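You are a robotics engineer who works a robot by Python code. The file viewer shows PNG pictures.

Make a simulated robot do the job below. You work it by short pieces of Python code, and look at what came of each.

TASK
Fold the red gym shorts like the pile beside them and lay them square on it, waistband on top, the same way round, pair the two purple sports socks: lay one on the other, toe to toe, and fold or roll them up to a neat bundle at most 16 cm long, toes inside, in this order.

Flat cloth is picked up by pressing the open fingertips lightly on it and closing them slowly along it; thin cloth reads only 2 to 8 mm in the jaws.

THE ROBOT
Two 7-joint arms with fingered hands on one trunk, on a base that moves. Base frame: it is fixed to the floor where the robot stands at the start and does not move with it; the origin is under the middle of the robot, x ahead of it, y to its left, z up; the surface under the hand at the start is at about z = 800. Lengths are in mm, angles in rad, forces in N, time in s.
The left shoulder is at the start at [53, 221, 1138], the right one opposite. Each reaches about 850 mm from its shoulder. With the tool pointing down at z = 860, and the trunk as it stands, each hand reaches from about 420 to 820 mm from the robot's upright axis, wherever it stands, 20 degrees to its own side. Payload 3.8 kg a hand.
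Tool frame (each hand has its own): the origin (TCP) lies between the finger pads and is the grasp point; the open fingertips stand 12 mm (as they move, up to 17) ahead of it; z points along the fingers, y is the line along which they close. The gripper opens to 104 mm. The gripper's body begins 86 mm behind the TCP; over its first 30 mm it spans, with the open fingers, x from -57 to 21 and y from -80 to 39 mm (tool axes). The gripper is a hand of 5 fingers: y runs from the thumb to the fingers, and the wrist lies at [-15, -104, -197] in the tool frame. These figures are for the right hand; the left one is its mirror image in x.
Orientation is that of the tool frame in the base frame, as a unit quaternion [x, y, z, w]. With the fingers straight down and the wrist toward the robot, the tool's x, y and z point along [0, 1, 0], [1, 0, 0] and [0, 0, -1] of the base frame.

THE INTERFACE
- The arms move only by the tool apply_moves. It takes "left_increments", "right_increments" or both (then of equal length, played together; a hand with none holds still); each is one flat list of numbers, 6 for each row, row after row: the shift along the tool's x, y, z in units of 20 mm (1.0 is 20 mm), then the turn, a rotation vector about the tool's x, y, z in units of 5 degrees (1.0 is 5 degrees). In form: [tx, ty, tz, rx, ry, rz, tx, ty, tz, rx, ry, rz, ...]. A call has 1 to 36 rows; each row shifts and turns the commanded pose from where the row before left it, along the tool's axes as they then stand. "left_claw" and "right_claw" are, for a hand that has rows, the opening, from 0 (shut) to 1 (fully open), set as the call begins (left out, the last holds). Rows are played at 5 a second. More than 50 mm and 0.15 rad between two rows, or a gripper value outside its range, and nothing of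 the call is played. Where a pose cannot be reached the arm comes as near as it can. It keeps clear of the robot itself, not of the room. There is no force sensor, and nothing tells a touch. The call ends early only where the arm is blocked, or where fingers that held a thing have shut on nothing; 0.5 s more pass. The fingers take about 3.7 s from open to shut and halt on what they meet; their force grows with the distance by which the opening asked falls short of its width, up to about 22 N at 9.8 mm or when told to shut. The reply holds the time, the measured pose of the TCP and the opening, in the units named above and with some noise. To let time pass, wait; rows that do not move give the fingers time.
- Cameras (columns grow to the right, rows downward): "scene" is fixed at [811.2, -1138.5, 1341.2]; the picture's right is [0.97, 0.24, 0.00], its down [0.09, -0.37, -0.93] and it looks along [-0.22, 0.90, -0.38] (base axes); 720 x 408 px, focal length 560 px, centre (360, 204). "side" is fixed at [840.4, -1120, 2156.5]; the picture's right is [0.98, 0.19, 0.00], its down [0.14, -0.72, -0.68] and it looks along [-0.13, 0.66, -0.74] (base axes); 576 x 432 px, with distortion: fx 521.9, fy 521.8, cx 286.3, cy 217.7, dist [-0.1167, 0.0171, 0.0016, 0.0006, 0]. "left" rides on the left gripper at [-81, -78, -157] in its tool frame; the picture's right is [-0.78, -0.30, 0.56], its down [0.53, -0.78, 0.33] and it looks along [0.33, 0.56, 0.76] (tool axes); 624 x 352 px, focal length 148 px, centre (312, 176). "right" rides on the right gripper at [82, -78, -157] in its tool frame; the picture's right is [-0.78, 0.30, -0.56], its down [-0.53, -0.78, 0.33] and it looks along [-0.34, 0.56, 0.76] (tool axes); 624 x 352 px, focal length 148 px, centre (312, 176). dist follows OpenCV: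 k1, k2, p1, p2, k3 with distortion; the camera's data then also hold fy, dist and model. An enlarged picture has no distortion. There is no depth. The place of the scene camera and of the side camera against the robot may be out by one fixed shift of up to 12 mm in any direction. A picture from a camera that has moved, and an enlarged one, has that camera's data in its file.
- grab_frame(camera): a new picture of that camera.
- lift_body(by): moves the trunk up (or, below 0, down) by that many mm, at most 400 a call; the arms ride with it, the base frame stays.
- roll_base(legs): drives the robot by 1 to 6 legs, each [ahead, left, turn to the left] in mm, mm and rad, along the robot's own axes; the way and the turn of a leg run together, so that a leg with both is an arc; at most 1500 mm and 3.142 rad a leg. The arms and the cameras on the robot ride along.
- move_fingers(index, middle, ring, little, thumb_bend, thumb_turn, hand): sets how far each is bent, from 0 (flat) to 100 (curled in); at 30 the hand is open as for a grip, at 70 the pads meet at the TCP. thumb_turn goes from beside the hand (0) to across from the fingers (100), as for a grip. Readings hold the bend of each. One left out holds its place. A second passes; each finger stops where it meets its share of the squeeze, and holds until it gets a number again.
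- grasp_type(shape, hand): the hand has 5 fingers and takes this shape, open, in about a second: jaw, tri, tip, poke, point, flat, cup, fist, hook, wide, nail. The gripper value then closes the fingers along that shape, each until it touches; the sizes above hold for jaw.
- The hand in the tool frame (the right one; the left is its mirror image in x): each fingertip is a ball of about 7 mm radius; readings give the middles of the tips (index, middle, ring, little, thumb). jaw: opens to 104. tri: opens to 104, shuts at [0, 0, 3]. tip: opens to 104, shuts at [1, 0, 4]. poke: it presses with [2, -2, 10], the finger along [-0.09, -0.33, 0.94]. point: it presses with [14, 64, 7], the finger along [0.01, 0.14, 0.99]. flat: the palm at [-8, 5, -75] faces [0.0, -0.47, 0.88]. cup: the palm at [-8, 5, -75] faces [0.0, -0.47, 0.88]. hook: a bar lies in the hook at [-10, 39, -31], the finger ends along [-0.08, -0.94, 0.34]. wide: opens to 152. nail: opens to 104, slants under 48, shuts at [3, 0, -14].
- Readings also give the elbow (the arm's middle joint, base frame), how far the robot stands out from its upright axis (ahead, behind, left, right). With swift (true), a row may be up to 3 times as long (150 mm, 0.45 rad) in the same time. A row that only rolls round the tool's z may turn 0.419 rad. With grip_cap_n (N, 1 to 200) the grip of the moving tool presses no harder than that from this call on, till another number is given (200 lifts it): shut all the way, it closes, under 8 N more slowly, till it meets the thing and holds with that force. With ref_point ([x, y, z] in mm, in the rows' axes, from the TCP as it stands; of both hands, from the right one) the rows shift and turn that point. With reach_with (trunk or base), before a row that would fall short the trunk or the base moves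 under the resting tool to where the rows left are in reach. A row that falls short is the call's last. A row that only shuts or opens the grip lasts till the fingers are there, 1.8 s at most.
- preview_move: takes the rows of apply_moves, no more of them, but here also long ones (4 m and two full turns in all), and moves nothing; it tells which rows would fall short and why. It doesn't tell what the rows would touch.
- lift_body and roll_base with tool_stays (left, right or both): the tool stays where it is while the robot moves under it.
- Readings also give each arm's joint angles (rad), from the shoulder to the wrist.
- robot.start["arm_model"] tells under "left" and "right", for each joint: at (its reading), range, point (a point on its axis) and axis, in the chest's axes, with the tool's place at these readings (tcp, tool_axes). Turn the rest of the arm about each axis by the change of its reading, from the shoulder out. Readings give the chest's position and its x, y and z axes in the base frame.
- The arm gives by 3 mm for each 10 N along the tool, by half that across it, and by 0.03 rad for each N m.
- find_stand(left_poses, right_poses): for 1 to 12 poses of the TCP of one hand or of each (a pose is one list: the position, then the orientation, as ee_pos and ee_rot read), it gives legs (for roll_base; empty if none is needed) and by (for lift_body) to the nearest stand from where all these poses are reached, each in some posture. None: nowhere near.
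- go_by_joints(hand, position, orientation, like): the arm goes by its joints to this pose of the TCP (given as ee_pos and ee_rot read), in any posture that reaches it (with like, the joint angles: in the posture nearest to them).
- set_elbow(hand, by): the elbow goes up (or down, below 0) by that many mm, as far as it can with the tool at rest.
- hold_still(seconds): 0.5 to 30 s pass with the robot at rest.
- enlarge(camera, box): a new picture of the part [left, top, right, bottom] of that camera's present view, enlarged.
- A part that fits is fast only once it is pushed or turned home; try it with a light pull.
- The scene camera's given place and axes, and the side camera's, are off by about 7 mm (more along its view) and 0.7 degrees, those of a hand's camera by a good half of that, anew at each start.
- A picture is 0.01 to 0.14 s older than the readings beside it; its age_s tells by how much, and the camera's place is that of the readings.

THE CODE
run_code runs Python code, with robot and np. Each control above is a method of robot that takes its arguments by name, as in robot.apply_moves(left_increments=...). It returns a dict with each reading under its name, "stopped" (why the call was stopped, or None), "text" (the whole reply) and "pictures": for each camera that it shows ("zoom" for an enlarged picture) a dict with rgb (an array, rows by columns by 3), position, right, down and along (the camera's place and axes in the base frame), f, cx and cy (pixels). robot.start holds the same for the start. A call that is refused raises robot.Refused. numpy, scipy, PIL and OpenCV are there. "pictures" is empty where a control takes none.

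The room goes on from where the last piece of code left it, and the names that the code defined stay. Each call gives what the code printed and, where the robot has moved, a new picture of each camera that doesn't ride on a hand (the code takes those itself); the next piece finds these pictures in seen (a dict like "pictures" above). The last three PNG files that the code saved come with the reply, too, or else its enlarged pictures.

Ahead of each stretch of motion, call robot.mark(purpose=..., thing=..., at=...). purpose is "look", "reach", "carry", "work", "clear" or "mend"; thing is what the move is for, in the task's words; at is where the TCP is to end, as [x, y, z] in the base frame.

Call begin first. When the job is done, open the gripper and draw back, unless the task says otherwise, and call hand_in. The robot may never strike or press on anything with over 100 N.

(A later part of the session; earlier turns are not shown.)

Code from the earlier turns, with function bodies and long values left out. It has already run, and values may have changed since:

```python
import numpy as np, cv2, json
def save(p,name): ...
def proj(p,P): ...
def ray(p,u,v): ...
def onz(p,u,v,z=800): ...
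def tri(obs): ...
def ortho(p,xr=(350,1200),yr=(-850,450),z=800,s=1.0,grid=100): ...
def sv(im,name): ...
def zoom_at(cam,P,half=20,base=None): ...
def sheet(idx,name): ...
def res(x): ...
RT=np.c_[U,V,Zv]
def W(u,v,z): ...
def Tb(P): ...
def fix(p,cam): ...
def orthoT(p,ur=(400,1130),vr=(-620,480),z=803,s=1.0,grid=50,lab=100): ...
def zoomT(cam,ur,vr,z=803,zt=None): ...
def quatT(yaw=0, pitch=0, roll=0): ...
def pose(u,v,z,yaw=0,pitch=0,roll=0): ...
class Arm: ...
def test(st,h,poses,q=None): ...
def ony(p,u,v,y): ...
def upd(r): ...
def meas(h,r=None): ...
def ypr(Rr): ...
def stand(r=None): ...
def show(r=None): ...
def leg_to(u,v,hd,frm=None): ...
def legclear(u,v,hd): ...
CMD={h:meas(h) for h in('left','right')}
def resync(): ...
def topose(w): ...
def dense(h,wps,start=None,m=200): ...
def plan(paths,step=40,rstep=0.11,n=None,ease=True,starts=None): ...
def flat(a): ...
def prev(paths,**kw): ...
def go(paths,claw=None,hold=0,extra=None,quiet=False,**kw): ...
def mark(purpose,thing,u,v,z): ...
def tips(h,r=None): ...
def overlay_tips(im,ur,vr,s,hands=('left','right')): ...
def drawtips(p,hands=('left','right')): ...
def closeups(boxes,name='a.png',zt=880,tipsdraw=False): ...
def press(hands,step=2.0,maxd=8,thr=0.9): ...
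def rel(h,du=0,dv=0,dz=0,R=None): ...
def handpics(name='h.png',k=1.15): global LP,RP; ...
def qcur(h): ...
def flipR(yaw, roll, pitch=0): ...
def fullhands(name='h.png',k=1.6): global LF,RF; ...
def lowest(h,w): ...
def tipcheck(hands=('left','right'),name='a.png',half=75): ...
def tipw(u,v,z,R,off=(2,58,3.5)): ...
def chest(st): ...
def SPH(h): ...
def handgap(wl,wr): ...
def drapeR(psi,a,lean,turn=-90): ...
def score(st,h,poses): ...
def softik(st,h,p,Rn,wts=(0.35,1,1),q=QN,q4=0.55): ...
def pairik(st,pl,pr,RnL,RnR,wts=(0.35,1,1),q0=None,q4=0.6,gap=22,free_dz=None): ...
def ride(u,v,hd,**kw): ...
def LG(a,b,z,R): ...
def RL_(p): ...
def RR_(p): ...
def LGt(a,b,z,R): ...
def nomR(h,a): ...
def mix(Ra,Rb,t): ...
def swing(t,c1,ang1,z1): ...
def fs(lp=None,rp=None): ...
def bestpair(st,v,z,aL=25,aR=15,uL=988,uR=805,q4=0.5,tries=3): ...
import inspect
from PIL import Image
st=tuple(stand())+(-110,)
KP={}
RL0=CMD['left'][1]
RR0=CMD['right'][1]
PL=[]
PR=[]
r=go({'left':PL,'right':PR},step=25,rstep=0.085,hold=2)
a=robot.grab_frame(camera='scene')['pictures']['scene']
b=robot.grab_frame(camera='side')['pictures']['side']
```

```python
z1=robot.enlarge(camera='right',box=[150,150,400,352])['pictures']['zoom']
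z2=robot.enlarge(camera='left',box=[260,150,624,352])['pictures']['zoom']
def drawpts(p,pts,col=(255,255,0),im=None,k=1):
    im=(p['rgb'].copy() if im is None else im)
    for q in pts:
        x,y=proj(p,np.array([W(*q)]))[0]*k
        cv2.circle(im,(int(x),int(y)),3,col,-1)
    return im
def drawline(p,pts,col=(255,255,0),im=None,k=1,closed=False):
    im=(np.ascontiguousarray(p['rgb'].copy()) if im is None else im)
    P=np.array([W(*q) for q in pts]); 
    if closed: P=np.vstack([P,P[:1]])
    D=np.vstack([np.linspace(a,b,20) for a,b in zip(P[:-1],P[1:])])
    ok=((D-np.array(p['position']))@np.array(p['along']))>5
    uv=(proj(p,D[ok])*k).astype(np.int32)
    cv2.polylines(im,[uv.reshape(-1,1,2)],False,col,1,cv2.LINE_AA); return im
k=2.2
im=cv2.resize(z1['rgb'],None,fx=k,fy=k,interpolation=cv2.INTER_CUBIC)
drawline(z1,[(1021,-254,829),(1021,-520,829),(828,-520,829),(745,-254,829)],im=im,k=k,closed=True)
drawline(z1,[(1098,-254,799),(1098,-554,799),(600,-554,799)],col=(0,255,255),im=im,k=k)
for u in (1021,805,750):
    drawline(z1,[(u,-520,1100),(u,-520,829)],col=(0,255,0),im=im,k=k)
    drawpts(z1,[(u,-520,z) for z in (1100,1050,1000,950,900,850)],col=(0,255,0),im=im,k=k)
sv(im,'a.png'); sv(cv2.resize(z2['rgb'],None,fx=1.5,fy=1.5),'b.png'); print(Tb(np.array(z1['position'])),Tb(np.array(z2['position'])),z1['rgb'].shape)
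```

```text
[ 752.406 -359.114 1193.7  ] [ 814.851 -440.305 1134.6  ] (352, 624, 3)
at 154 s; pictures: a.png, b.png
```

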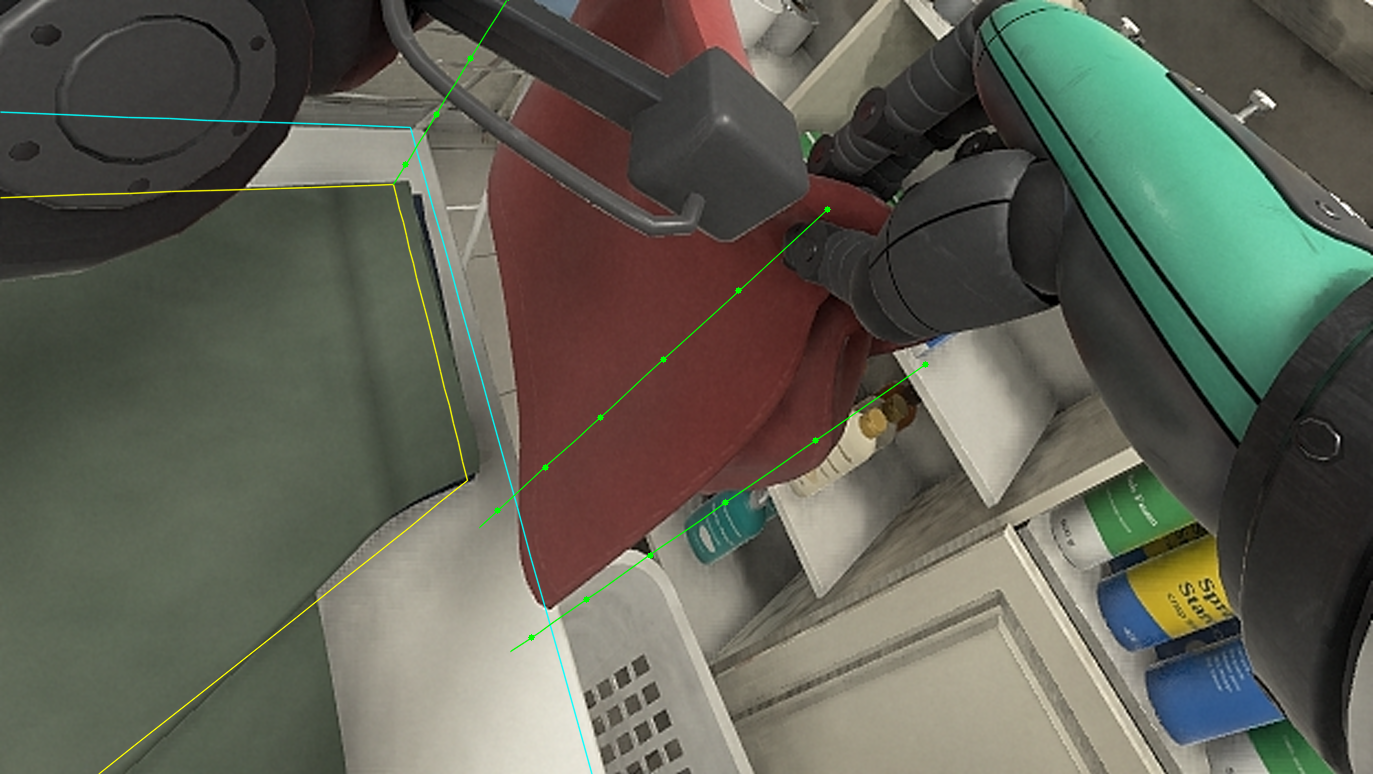

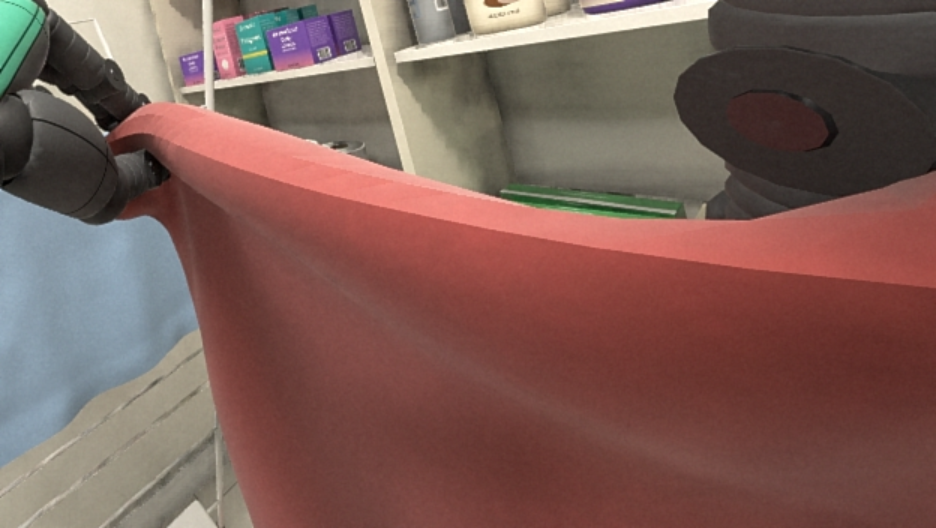

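```python
wp=[(-492,1062),(-470,1005),(-410,930)]
PL=[];PR=[]
for v,z in wp:
    a=bestpair(st,v,z); print(v,z,'cost %.1f gap %.0f'%(a['cost'],a['gap']),a['dl'].round(0),a['dr'].round(0))
    PL.append((988,v-3,z+2,a['RL'])); PR.append((805,v+3,z-2,a['RR']))
r=prev({'left':PL,'right':PR},step=18,rstep=0.06)
```

```text
-492 1062 cost 0.1 gap 22 [-16.  -5.  17.] [ 3. -6. 13.]
-470 1005 cost 0.0 gap 22 [-11.  -3.  14.] [ 4. -3.  7.]
-410 930 cost 0.0 gap 22 [-7. -4. 10.] [ 2. -2.  5.]
14 rows: every row is in reach
left fingertips at the last pose, as now bent (base frame): [[875.0, -615.0, 931.0], [889.0, -610.0, 929.0], [907.0, -600.0, 927.0], [918.0, -586.0, 933.0], [873.0, -602.0, 919.0]]
right fingertips at the last pose, as now bent (base frame): [[714.0, -570.0, 925.0], [697.0, -576.0, 926.0], [680.0, -579.0, 930.0], [664.0, -580.0, 943.0], [700.0, -557.0, 919.0]]
at 154 s; pictures: scene, side
```

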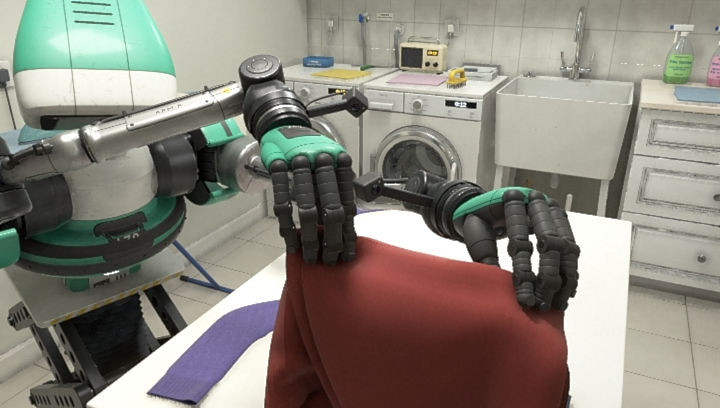

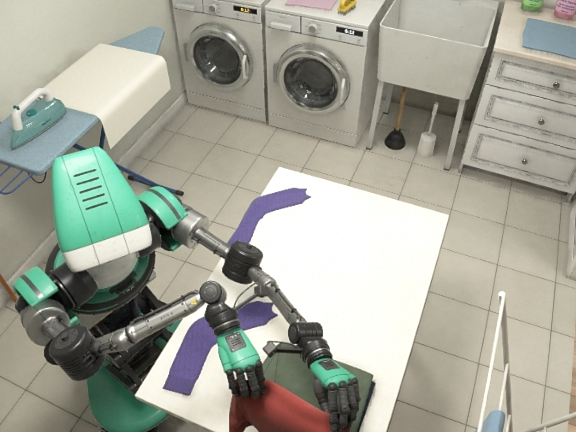

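```python
mark('carry','red gym shorts',988,-413,932)
r=go({'left':PL[:2],'right':PR[:2]},step=18,rstep=0.06)
def pileview(name='a.png',k=2.0,box=[130,130,400,352]):
    z1=robot.enlarge(camera='right',box=box)['pictures']['zoom']
    im=cv2.resize(z1['rgb'],None,fx=k,fy=k,interpolation=cv2.INTER_CUBIC)
    drawline(z1,[(1021,-254,829),(1021,-520,829),(828,-520,829),(745,-254,829)],im=im,k=k,closed=True)
    drawline(z1,[(1098,-254,799),(1098,-554,799),(600,-554,799)],col=(0,255,255),im=im,k=k)
    sv(im,name); return z1
z1=pileview()
fullhands('h.png')
```

```text
left n 9 at [ 987.7 -472.8 1006.5] err [-0.3  0.2 -0.5] rot err [-0.3  0.1 -0. ] w 0.0 bend [71.0, 71.0, 71.0, 72.0, 63.0, 100.0] trunk 349.0
right n 9 at [ 807.7 -469.  1003.6] err [ 2.7 -2.   0.6] rot err [-0.2 -0.5 -0.3] w 0.0 bend [66.0, 70.0, 71.0, 72.0, 66.0, 100.0] trunk 349.0
at 157 s; pictures: scene, side, a.png, h.png
```

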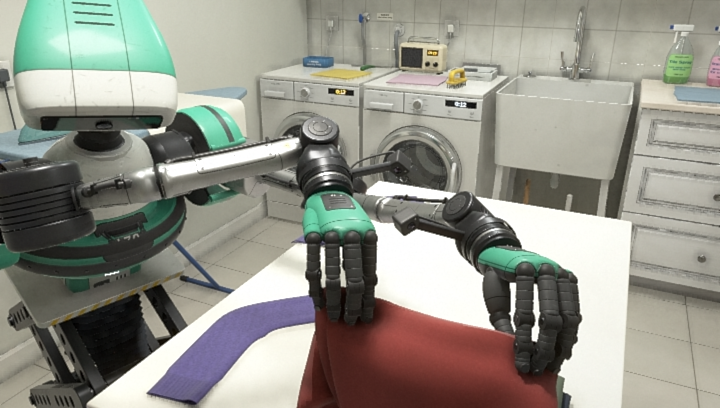

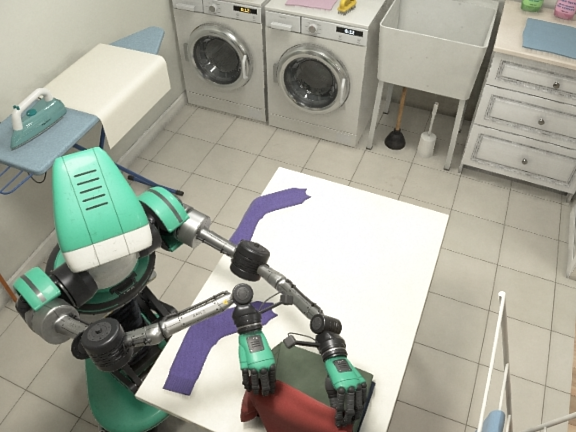

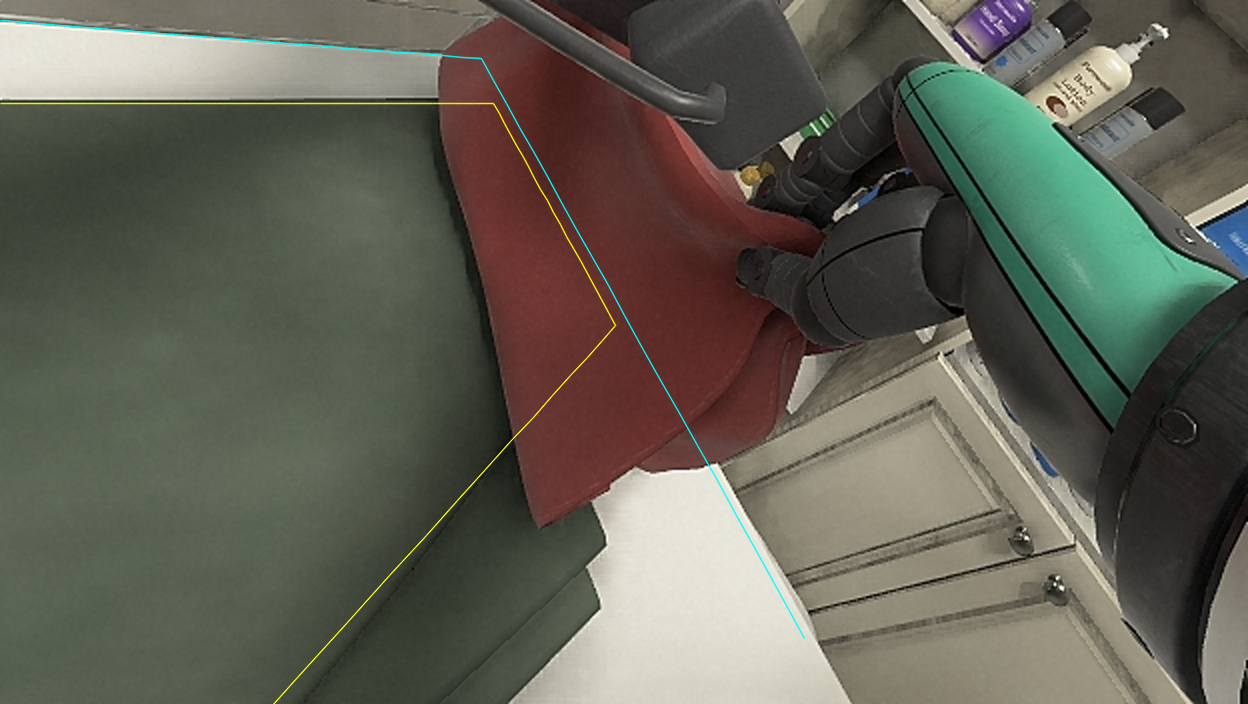

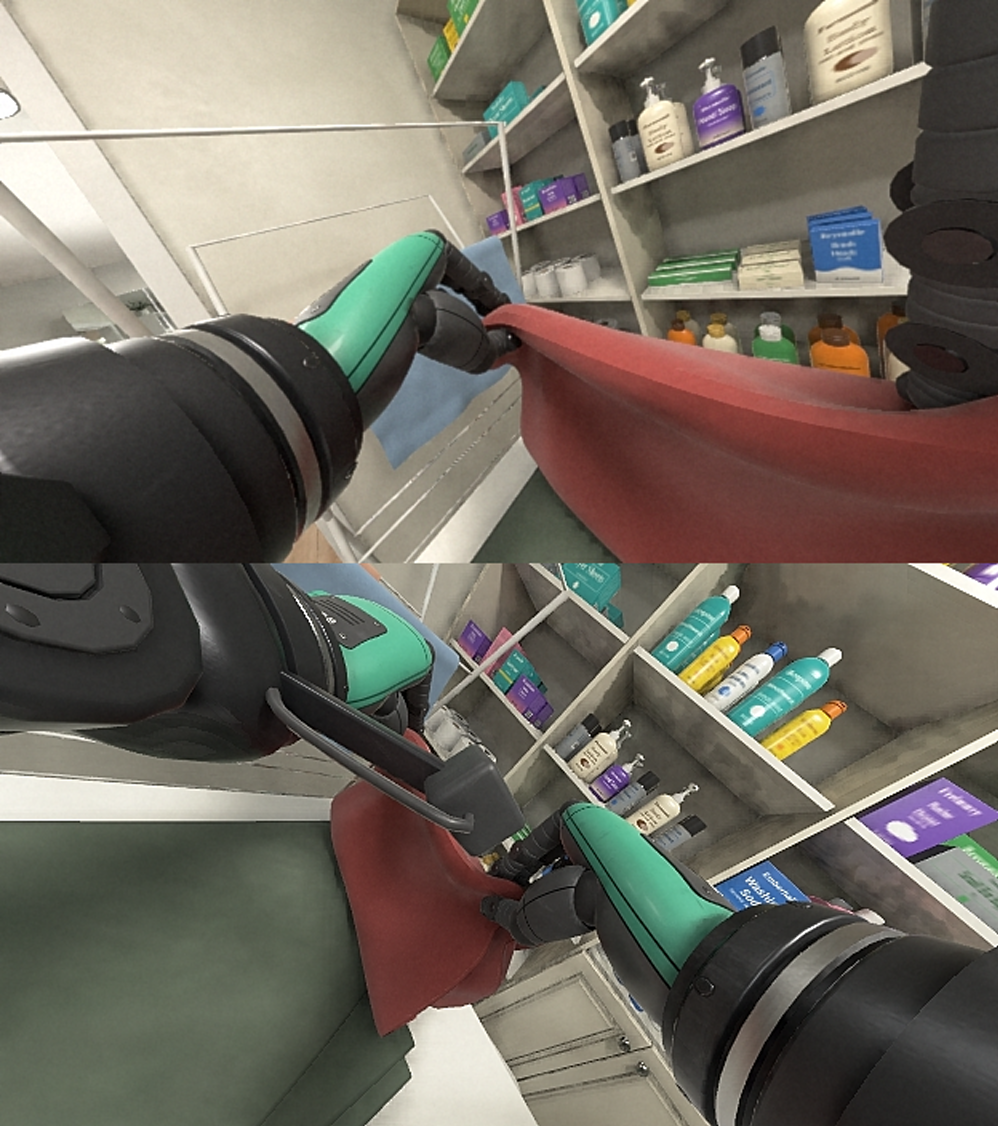

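```python
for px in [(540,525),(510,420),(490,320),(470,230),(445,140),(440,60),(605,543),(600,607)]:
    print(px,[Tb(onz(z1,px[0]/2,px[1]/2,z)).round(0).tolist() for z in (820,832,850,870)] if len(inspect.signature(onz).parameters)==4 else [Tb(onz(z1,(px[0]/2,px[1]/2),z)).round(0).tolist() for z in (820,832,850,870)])
z2=robot.enlarge(camera='left',box=[280,180,624,352])['pictures']['zoom']
im=cv2.resize(z2['rgb'],None,fx=2,fy=2,interpolation=cv2.INTER_CUBIC)
drawline(z2,[(1021,-254,829),(1021,-520,829),(828,-520,829),(745,-254,829)],im=im,k=2,closed=True)
sv(im,'a.png')
z3=robot.enlarge(camera='side',box=[220,340,390,432])['pictures']['zoom']; sv(cv2.resize(z3['rgb'],None,fx=2,fy=2,interpolation=cv2.INTER_CUBIC),'b.png')
z4=robot.enlarge(camera='right',box=[200,200,330,330])['pictures']['zoom']; sv(cv2.resize(np.clip(z4['rgb']*1.5,0,255).astype(np.uint8),None,fx=2,fy=2,interpolation=cv2.INTER_CUBIC),'c.png')
```

```text
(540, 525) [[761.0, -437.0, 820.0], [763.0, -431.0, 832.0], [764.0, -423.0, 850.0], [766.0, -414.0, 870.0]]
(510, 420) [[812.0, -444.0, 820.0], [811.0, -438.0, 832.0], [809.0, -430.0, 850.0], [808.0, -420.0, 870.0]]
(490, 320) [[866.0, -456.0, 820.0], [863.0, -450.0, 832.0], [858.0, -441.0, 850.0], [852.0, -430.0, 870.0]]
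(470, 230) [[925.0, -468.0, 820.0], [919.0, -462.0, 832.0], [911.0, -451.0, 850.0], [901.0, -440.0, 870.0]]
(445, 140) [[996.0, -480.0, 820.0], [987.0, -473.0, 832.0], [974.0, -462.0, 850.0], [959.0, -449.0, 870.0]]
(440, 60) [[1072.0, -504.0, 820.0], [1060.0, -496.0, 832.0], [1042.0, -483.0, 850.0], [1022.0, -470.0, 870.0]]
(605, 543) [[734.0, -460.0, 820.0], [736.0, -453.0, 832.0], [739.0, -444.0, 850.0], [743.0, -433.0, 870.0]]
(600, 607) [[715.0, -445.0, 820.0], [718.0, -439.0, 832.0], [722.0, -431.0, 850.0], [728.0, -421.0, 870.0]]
at 157 s; pictures: a.png, b.png, c.png
```

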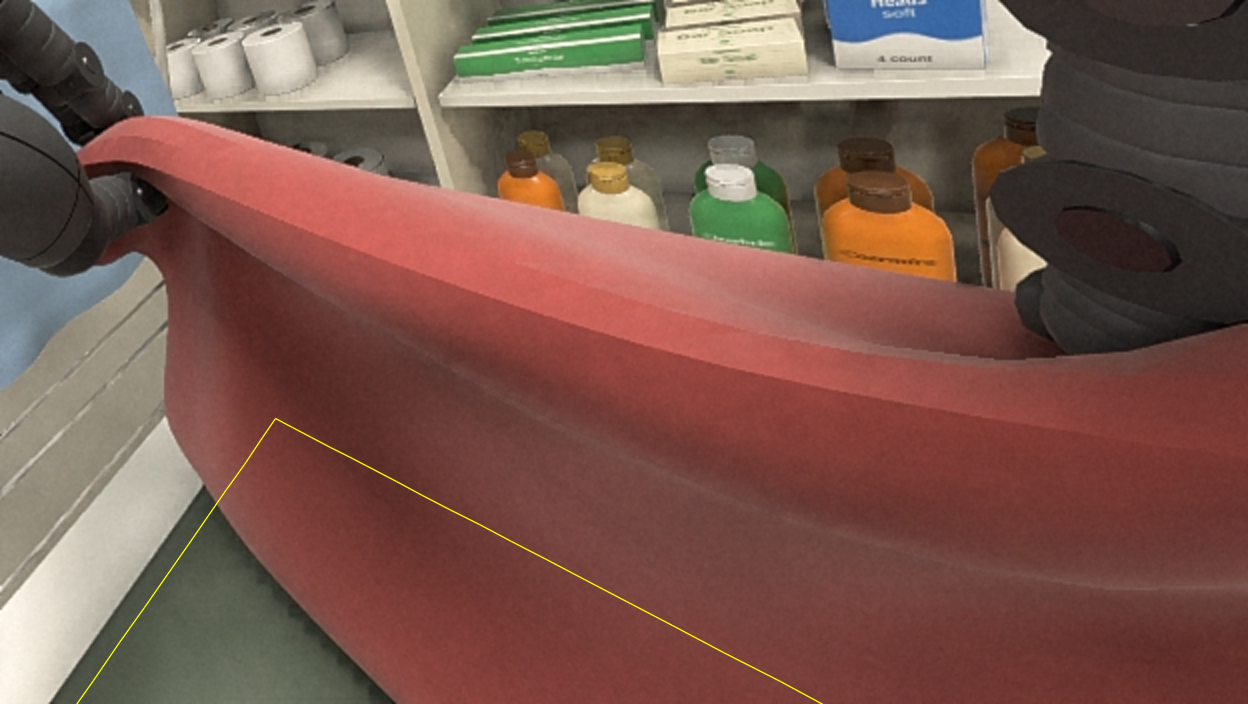

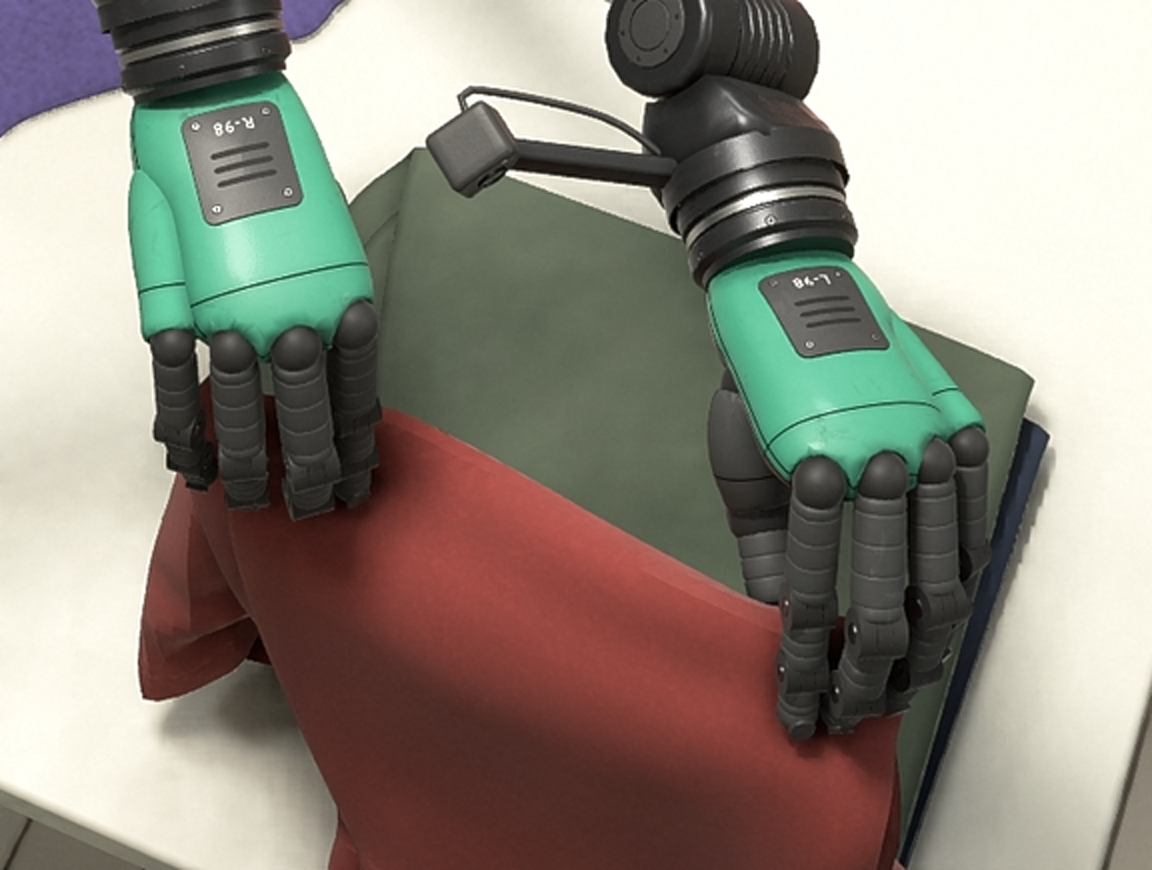

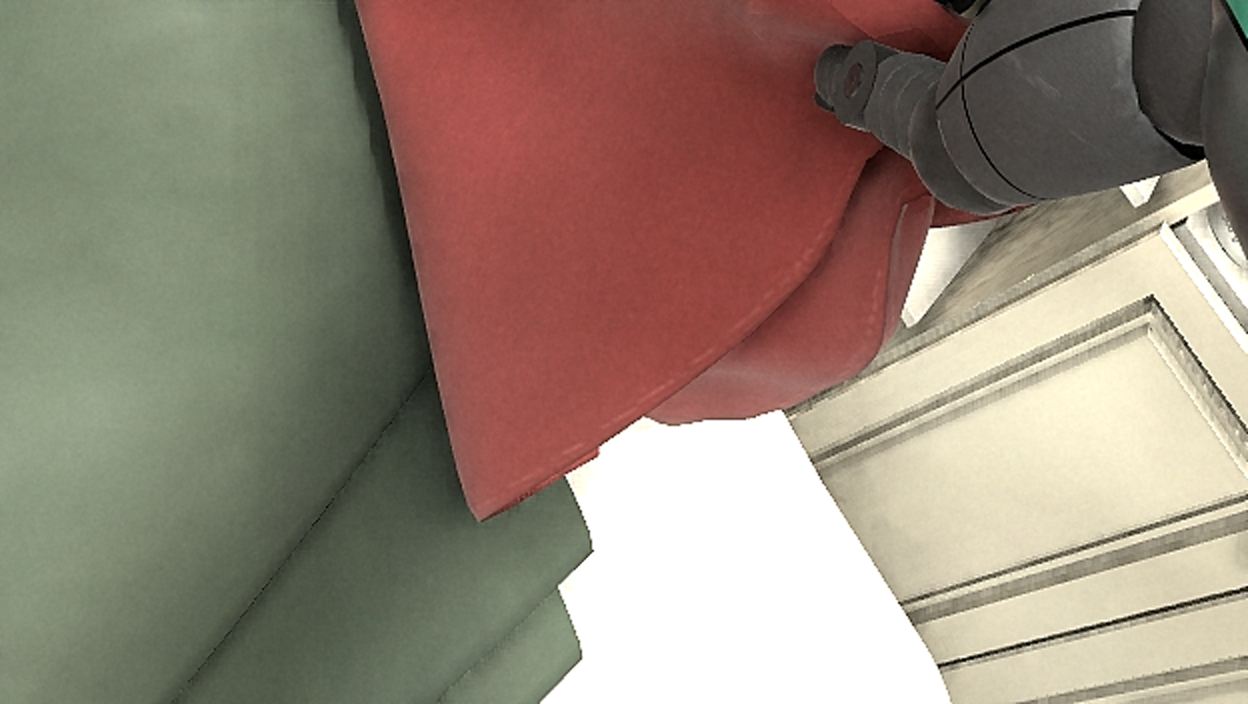

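```python
p=fix(z3,'side')
for px in [(338,805),(330,865),(255,625),(145,695),(262,660),(897,865),(897,720)]:
    print(px,[Tb(onz(p,px[0]/2,px[1]/2,z)).round(0).tolist() for z in (802,830,860,900)])
z5=robot.enlarge(camera='side',box=[230,385,310,432])['pictures']['zoom']; sv(cv2.resize(np.clip(z5['rgb']*1.3,0,255).astype(np.uint8),None,fx=2,fy=2,interpolation=cv2.INTER_CUBIC),'b.png')
z6=robot.enlarge(camera='side',box=[310,385,390,432])['pictures']['zoom']; sv(cv2.resize(np.clip(z6['rgb']*1.3,0,255).astype(np.uint8),None,fx=2,fy=2,interpolation=cv2.INTER_CUBIC),'c.png')
```

```text
(338, 805) [[825.0, -512.0, 802.0], [830.0, -521.0, 830.0], [835.0, -530.0, 860.0], [841.0, -542.0, 900.0]]
(330, 865) [[831.0, -533.0, 802.0], [836.0, -542.0, 830.0], [841.0, -550.0, 860.0], [847.0, -562.0, 900.0]]
(255, 625) [[766.0, -462.0, 802.0], [772.0, -471.0, 830.0], [779.0, -481.0, 860.0], [787.0, -495.0, 900.0]]
(145, 695) [[739.0, -503.0, 802.0], [745.0, -512.0, 830.0], [752.0, -521.0, 860.0], [761.0, -533.0, 900.0]]
(262, 660) [[775.0, -473.0, 802.0], [781.0, -483.0, 830.0], [787.0, -492.0, 860.0], [795.0, -506.0, 900.0]]
(897, 865) [[1028.0, -451.0, 802.0], [1029.0, -461.0, 830.0], [1029.0, -471.0, 860.0], [1030.0, -485.0, 900.0]]
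(897, 720) [[1012.0, -400.0, 802.0], [1012.0, -410.0, 830.0], [1013.0, -422.0, 860.0], [1015.0, -437.0, 900.0]]
at 157 s; pictures: b.png, c.png
```

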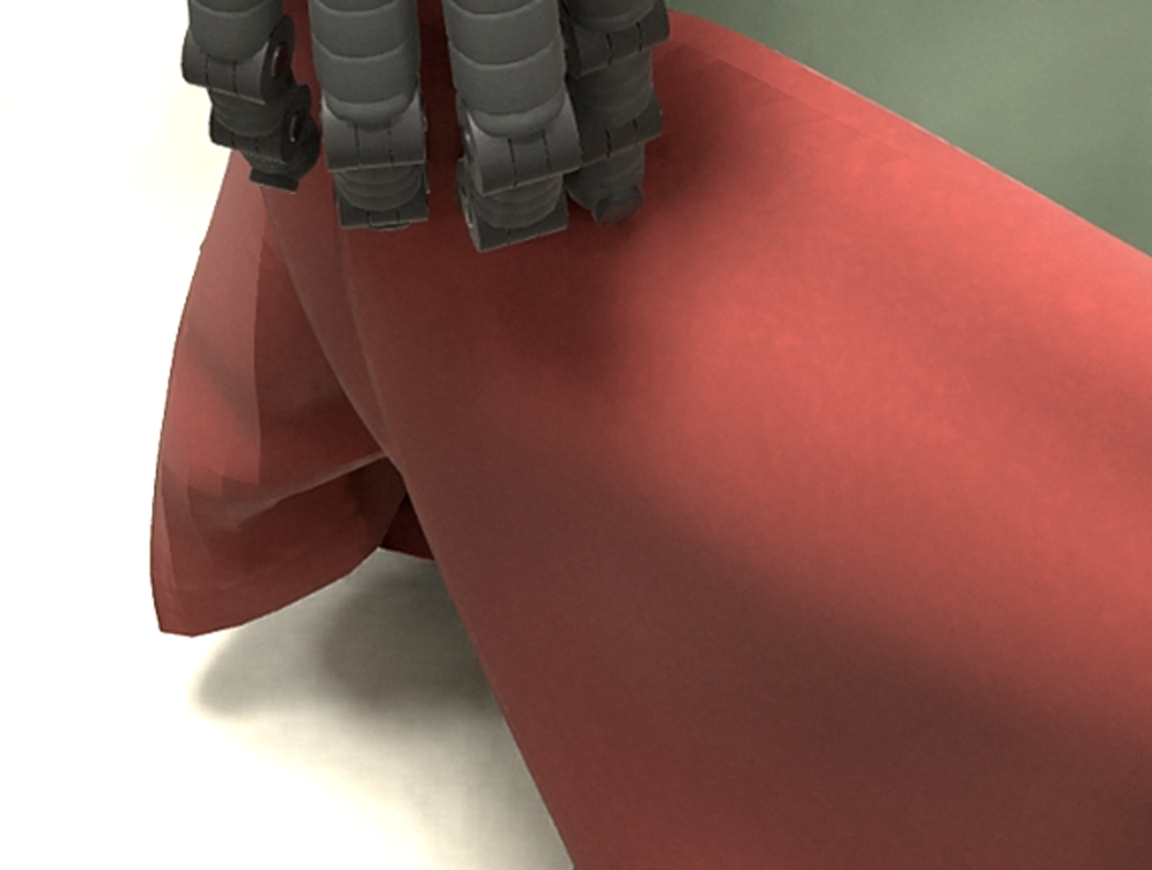

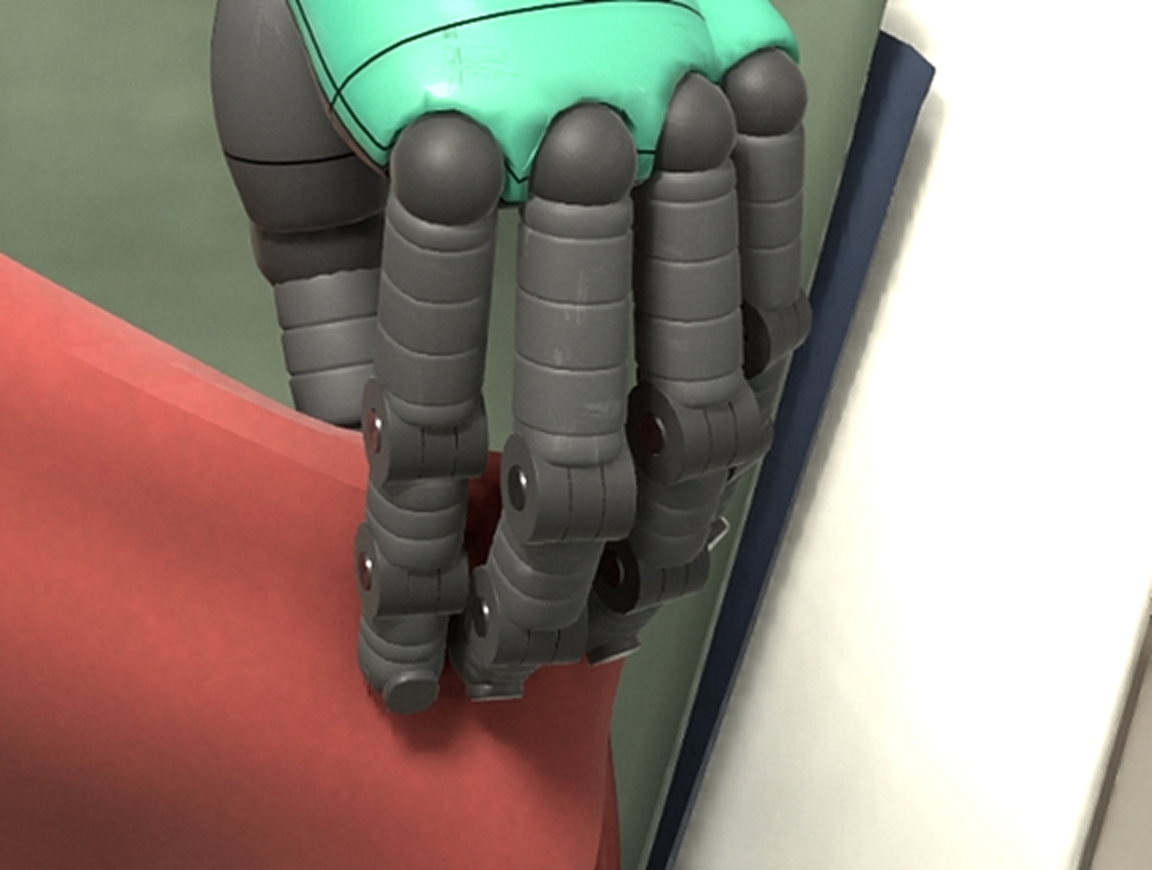

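```python
wp=[(-440,992),(-398,946),(-345,892)]
PL=[];PR=[]
for v,z in wp:
    a=bestpair(st,v,z); print(v,z,'cost %.1f gap %.0f'%(a['cost'],a['gap']),a['dl'].round(0),a['dr'].round(0))
    PL.append((988,v-3,z+2,a['RL'])); PR.append((803,v+4,z-1,a['RR']))
r=prev({'left':PL,'right':PR},step=15,rstep=0.06)
if 'every row' in r['text']:
    mark('carry','red gym shorts',988,-348,894)
    r=go({'left':PL,'right':PR},step=15,rstep=0.06)
    z1=pileview(box=[130,130,440,352]); fullhands('h.png')
    z3=robot.enlarge(camera='side',box=[220,320,390,432])['pictures']['zoom']; sv(cv2.resize(z3['rgb'],None,fx=2,fy=2,interpolation=cv2.INTER_CUBIC),'b.png')
```

```text
-440 992 cost 0.0 gap 33 [-7. -3. 11.] [ 2. -5. 12.]
-398 946 cost 0.0 gap 22 [-2. -3. 11.] [ 3. -2.  7.]
-345 892 cost 0.1 gap 31 [-12.  -6.  14.] [ 7. -5. 15.]
14 rows: every row is in reach
left fingertips at the last pose, as now bent (base frame): [[889.0, -552.0, 894.0], [903.0, -546.0, 892.0], [920.0, -535.0, 889.0], [929.0, -520.0, 894.0], [887.0, -540.0, 881.0]]
right fingertips at the last pose, as now bent (base frame): [[726.0, -503.0, 888.0], [711.0, -512.0, 887.0], [694.0, -518.0, 890.0], [678.0, -523.0, 901.0], [711.0, -491.0, 882.0]]
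left n 14 at [ 986.7 -347.3  893.4] err [-1.3  0.7 -0.6] rot err [ 0.2 -0.  -0.1] w 0.0 bend [71.0, 71.0, 71.0, 72.0, 63.0, 100.0] trunk 349.0
right n 14 at [ 806.  -344.2  891.5] err [ 3.  -3.2  0.5] rot err [-0.3 -0.4 -0.8] w 0.0 bend [65.0, 70.0, 72.0, 72.0, 66.0, 100.0] trunk 349.0
at 164 s; pictures: scene, side, a.png, h.png, b.png
```

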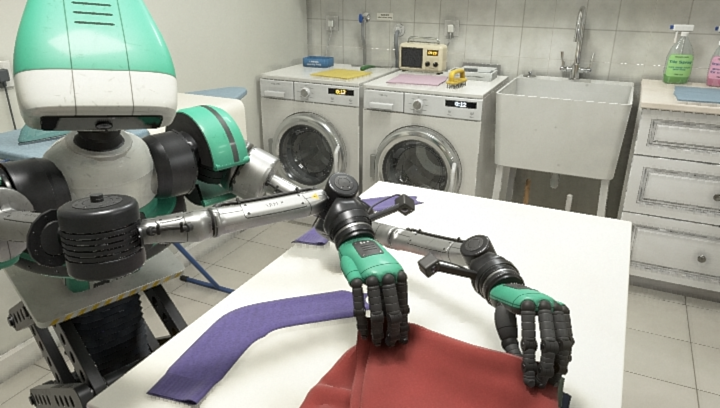

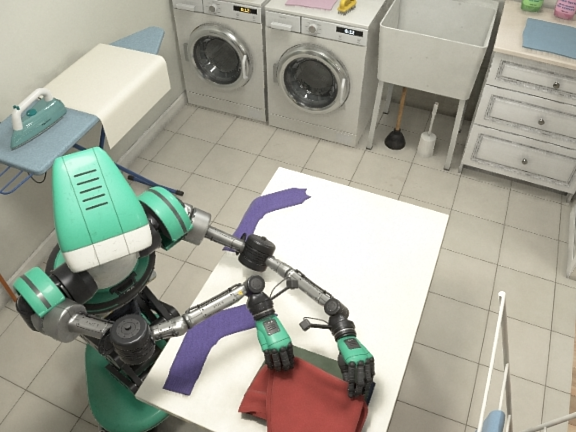

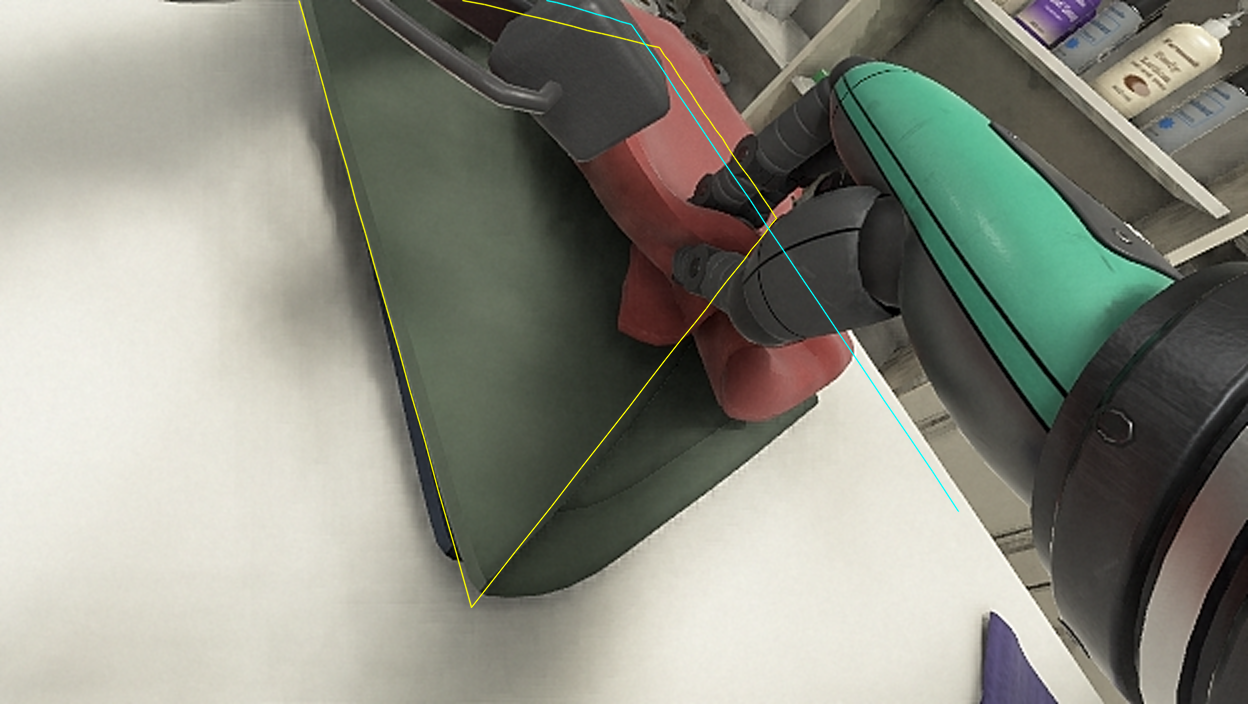

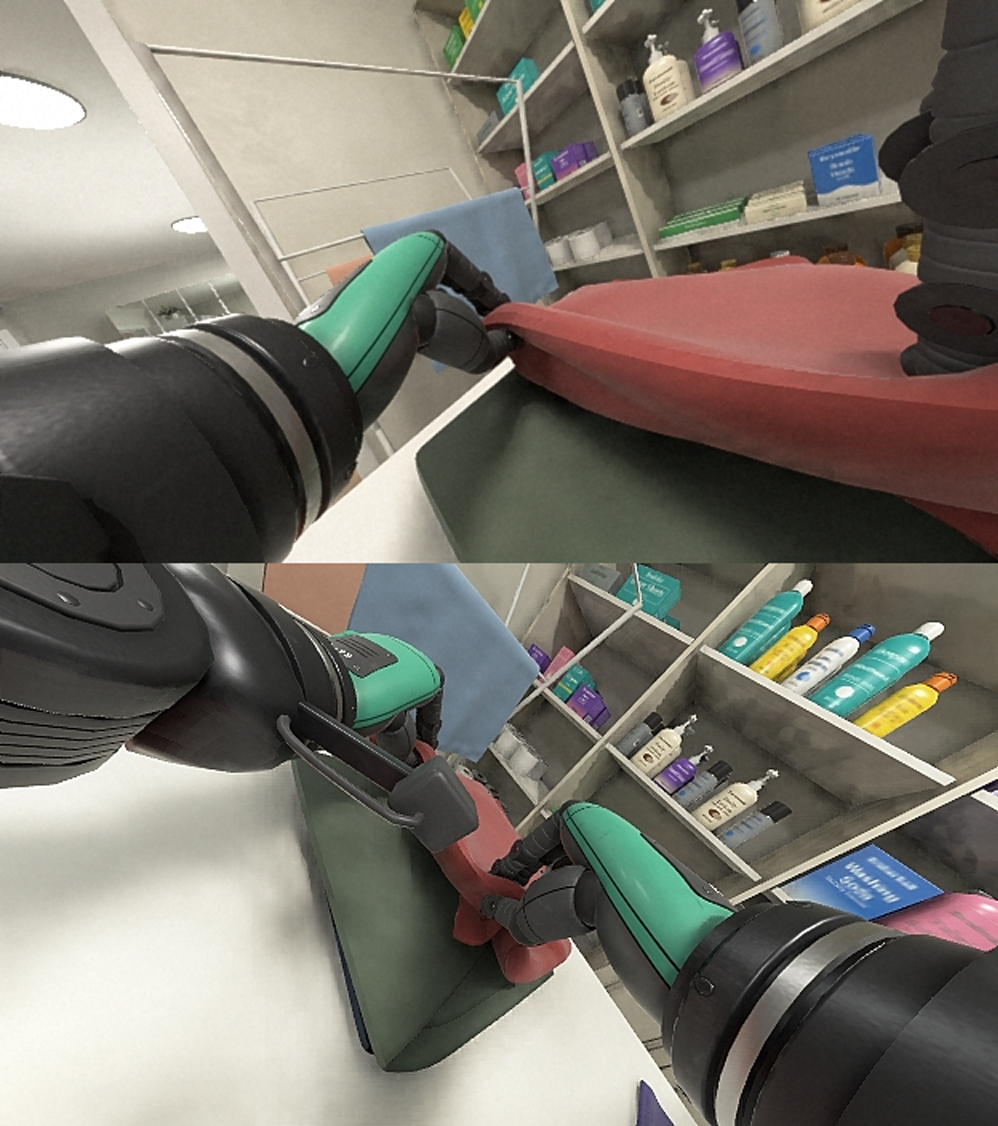

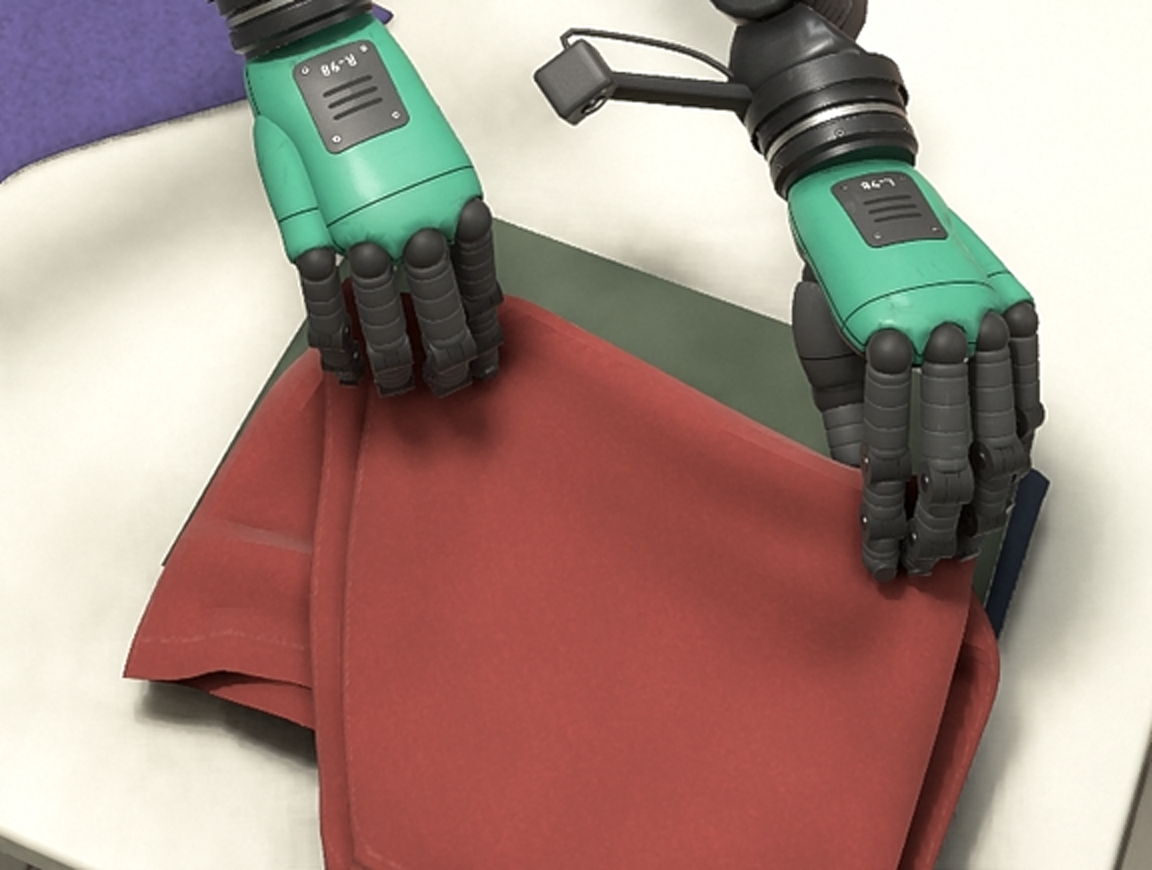

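```python
za=robot.enlarge(camera='right',box=[265,195,375,275])['pictures']['zoom']; sv(cv2.resize(np.clip(za['rgb']*1.6,0,255).astype(np.uint8),None,fx=2,fy=2,interpolation=cv2.INTER_CUBIC),'a.png')
zb=robot.enlarge(camera='left',box=[300,200,624,352])['pictures']['zoom']; sv(cv2.resize(np.clip(zb['rgb']*1.6,0,255).astype(np.uint8),None,fx=2,fy=2,interpolation=cv2.INTER_CUBIC),'b.png')
zc=robot.enlarge(camera='scene',box=[280,300,460,408])['pictures']['zoom']; sv(cv2.resize(np.clip(zc['rgb']*1.3,0,255).astype(np.uint8),None,fx=1.8,fy=1.8,interpolation=cv2.INTER_CUBIC),'c.png')
for px in [(620,328),(632,243),(660,345),(730,415),(850,350),(580,165)]:
    print(px,[Tb(onz(z1,px[0]/2,px[1]/2,z)).round(0).tolist() for z in (820,832,850)])
p=fix(z3,'side')
for px in [(123,677),(313,728),(163,566),(997,660),(325,865),(360,850)]:
    print(px,[Tb(onz(p,px[0]/2,px[1]/2,z)).round(0).tolist() for z in (820,835,850)])
print(Tb(za['position']),Tb(zb['position']))
```

```text
(620, 328) [[799.0, -344.0, 820.0], [796.0, -334.0, 832.0], [792.0, -319.0, 850.0]]
(632, 243) [[839.0, -377.0, 820.0], [834.0, -365.0, 832.0], [826.0, -346.0, 850.0]]
(660, 345) [[784.0, -362.0, 820.0], [782.0, -350.0, 832.0], [780.0, -333.0, 850.0]]
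(730, 415) [[740.0, -381.0, 820.0], [741.0, -368.0, 832.0], [743.0, -350.0, 850.0]]
(850, 350) [[723.0, -516.0, 820.0], [726.0, -494.0, 832.0], [729.0, -462.0, 850.0]]
(580, 165) [[894.0, -370.0, 820.0], [886.0, -358.0, 832.0], [872.0, -340.0, 850.0]]
(123, 677) [[724.0, -490.0, 820.0], [727.0, -495.0, 835.0], [731.0, -499.0, 850.0]]
(313, 728) [[800.0, -479.0, 820.0], [803.0, -484.0, 835.0], [806.0, -489.0, 850.0]]
(163, 566) [[719.0, -444.0, 820.0], [722.0, -449.0, 835.0], [726.0, -454.0, 850.0]]
(997, 660) [[1035.0, -352.0, 820.0], [1036.0, -359.0, 835.0], [1036.0, -365.0, 850.0]]
(325, 865) [[825.0, -524.0, 820.0], [828.0, -529.0, 835.0], [831.0, -533.0, 850.0]]
(360, 850) [[835.0, -514.0, 820.0], [838.0, -519.0, 835.0], [840.0, -523.0, 850.0]]
[ 759.548 -191.669 1000.8  ] [ 827.052 -254.815  951.6  ]
at 167 s; pictures: a.png, b.png, c.png
```

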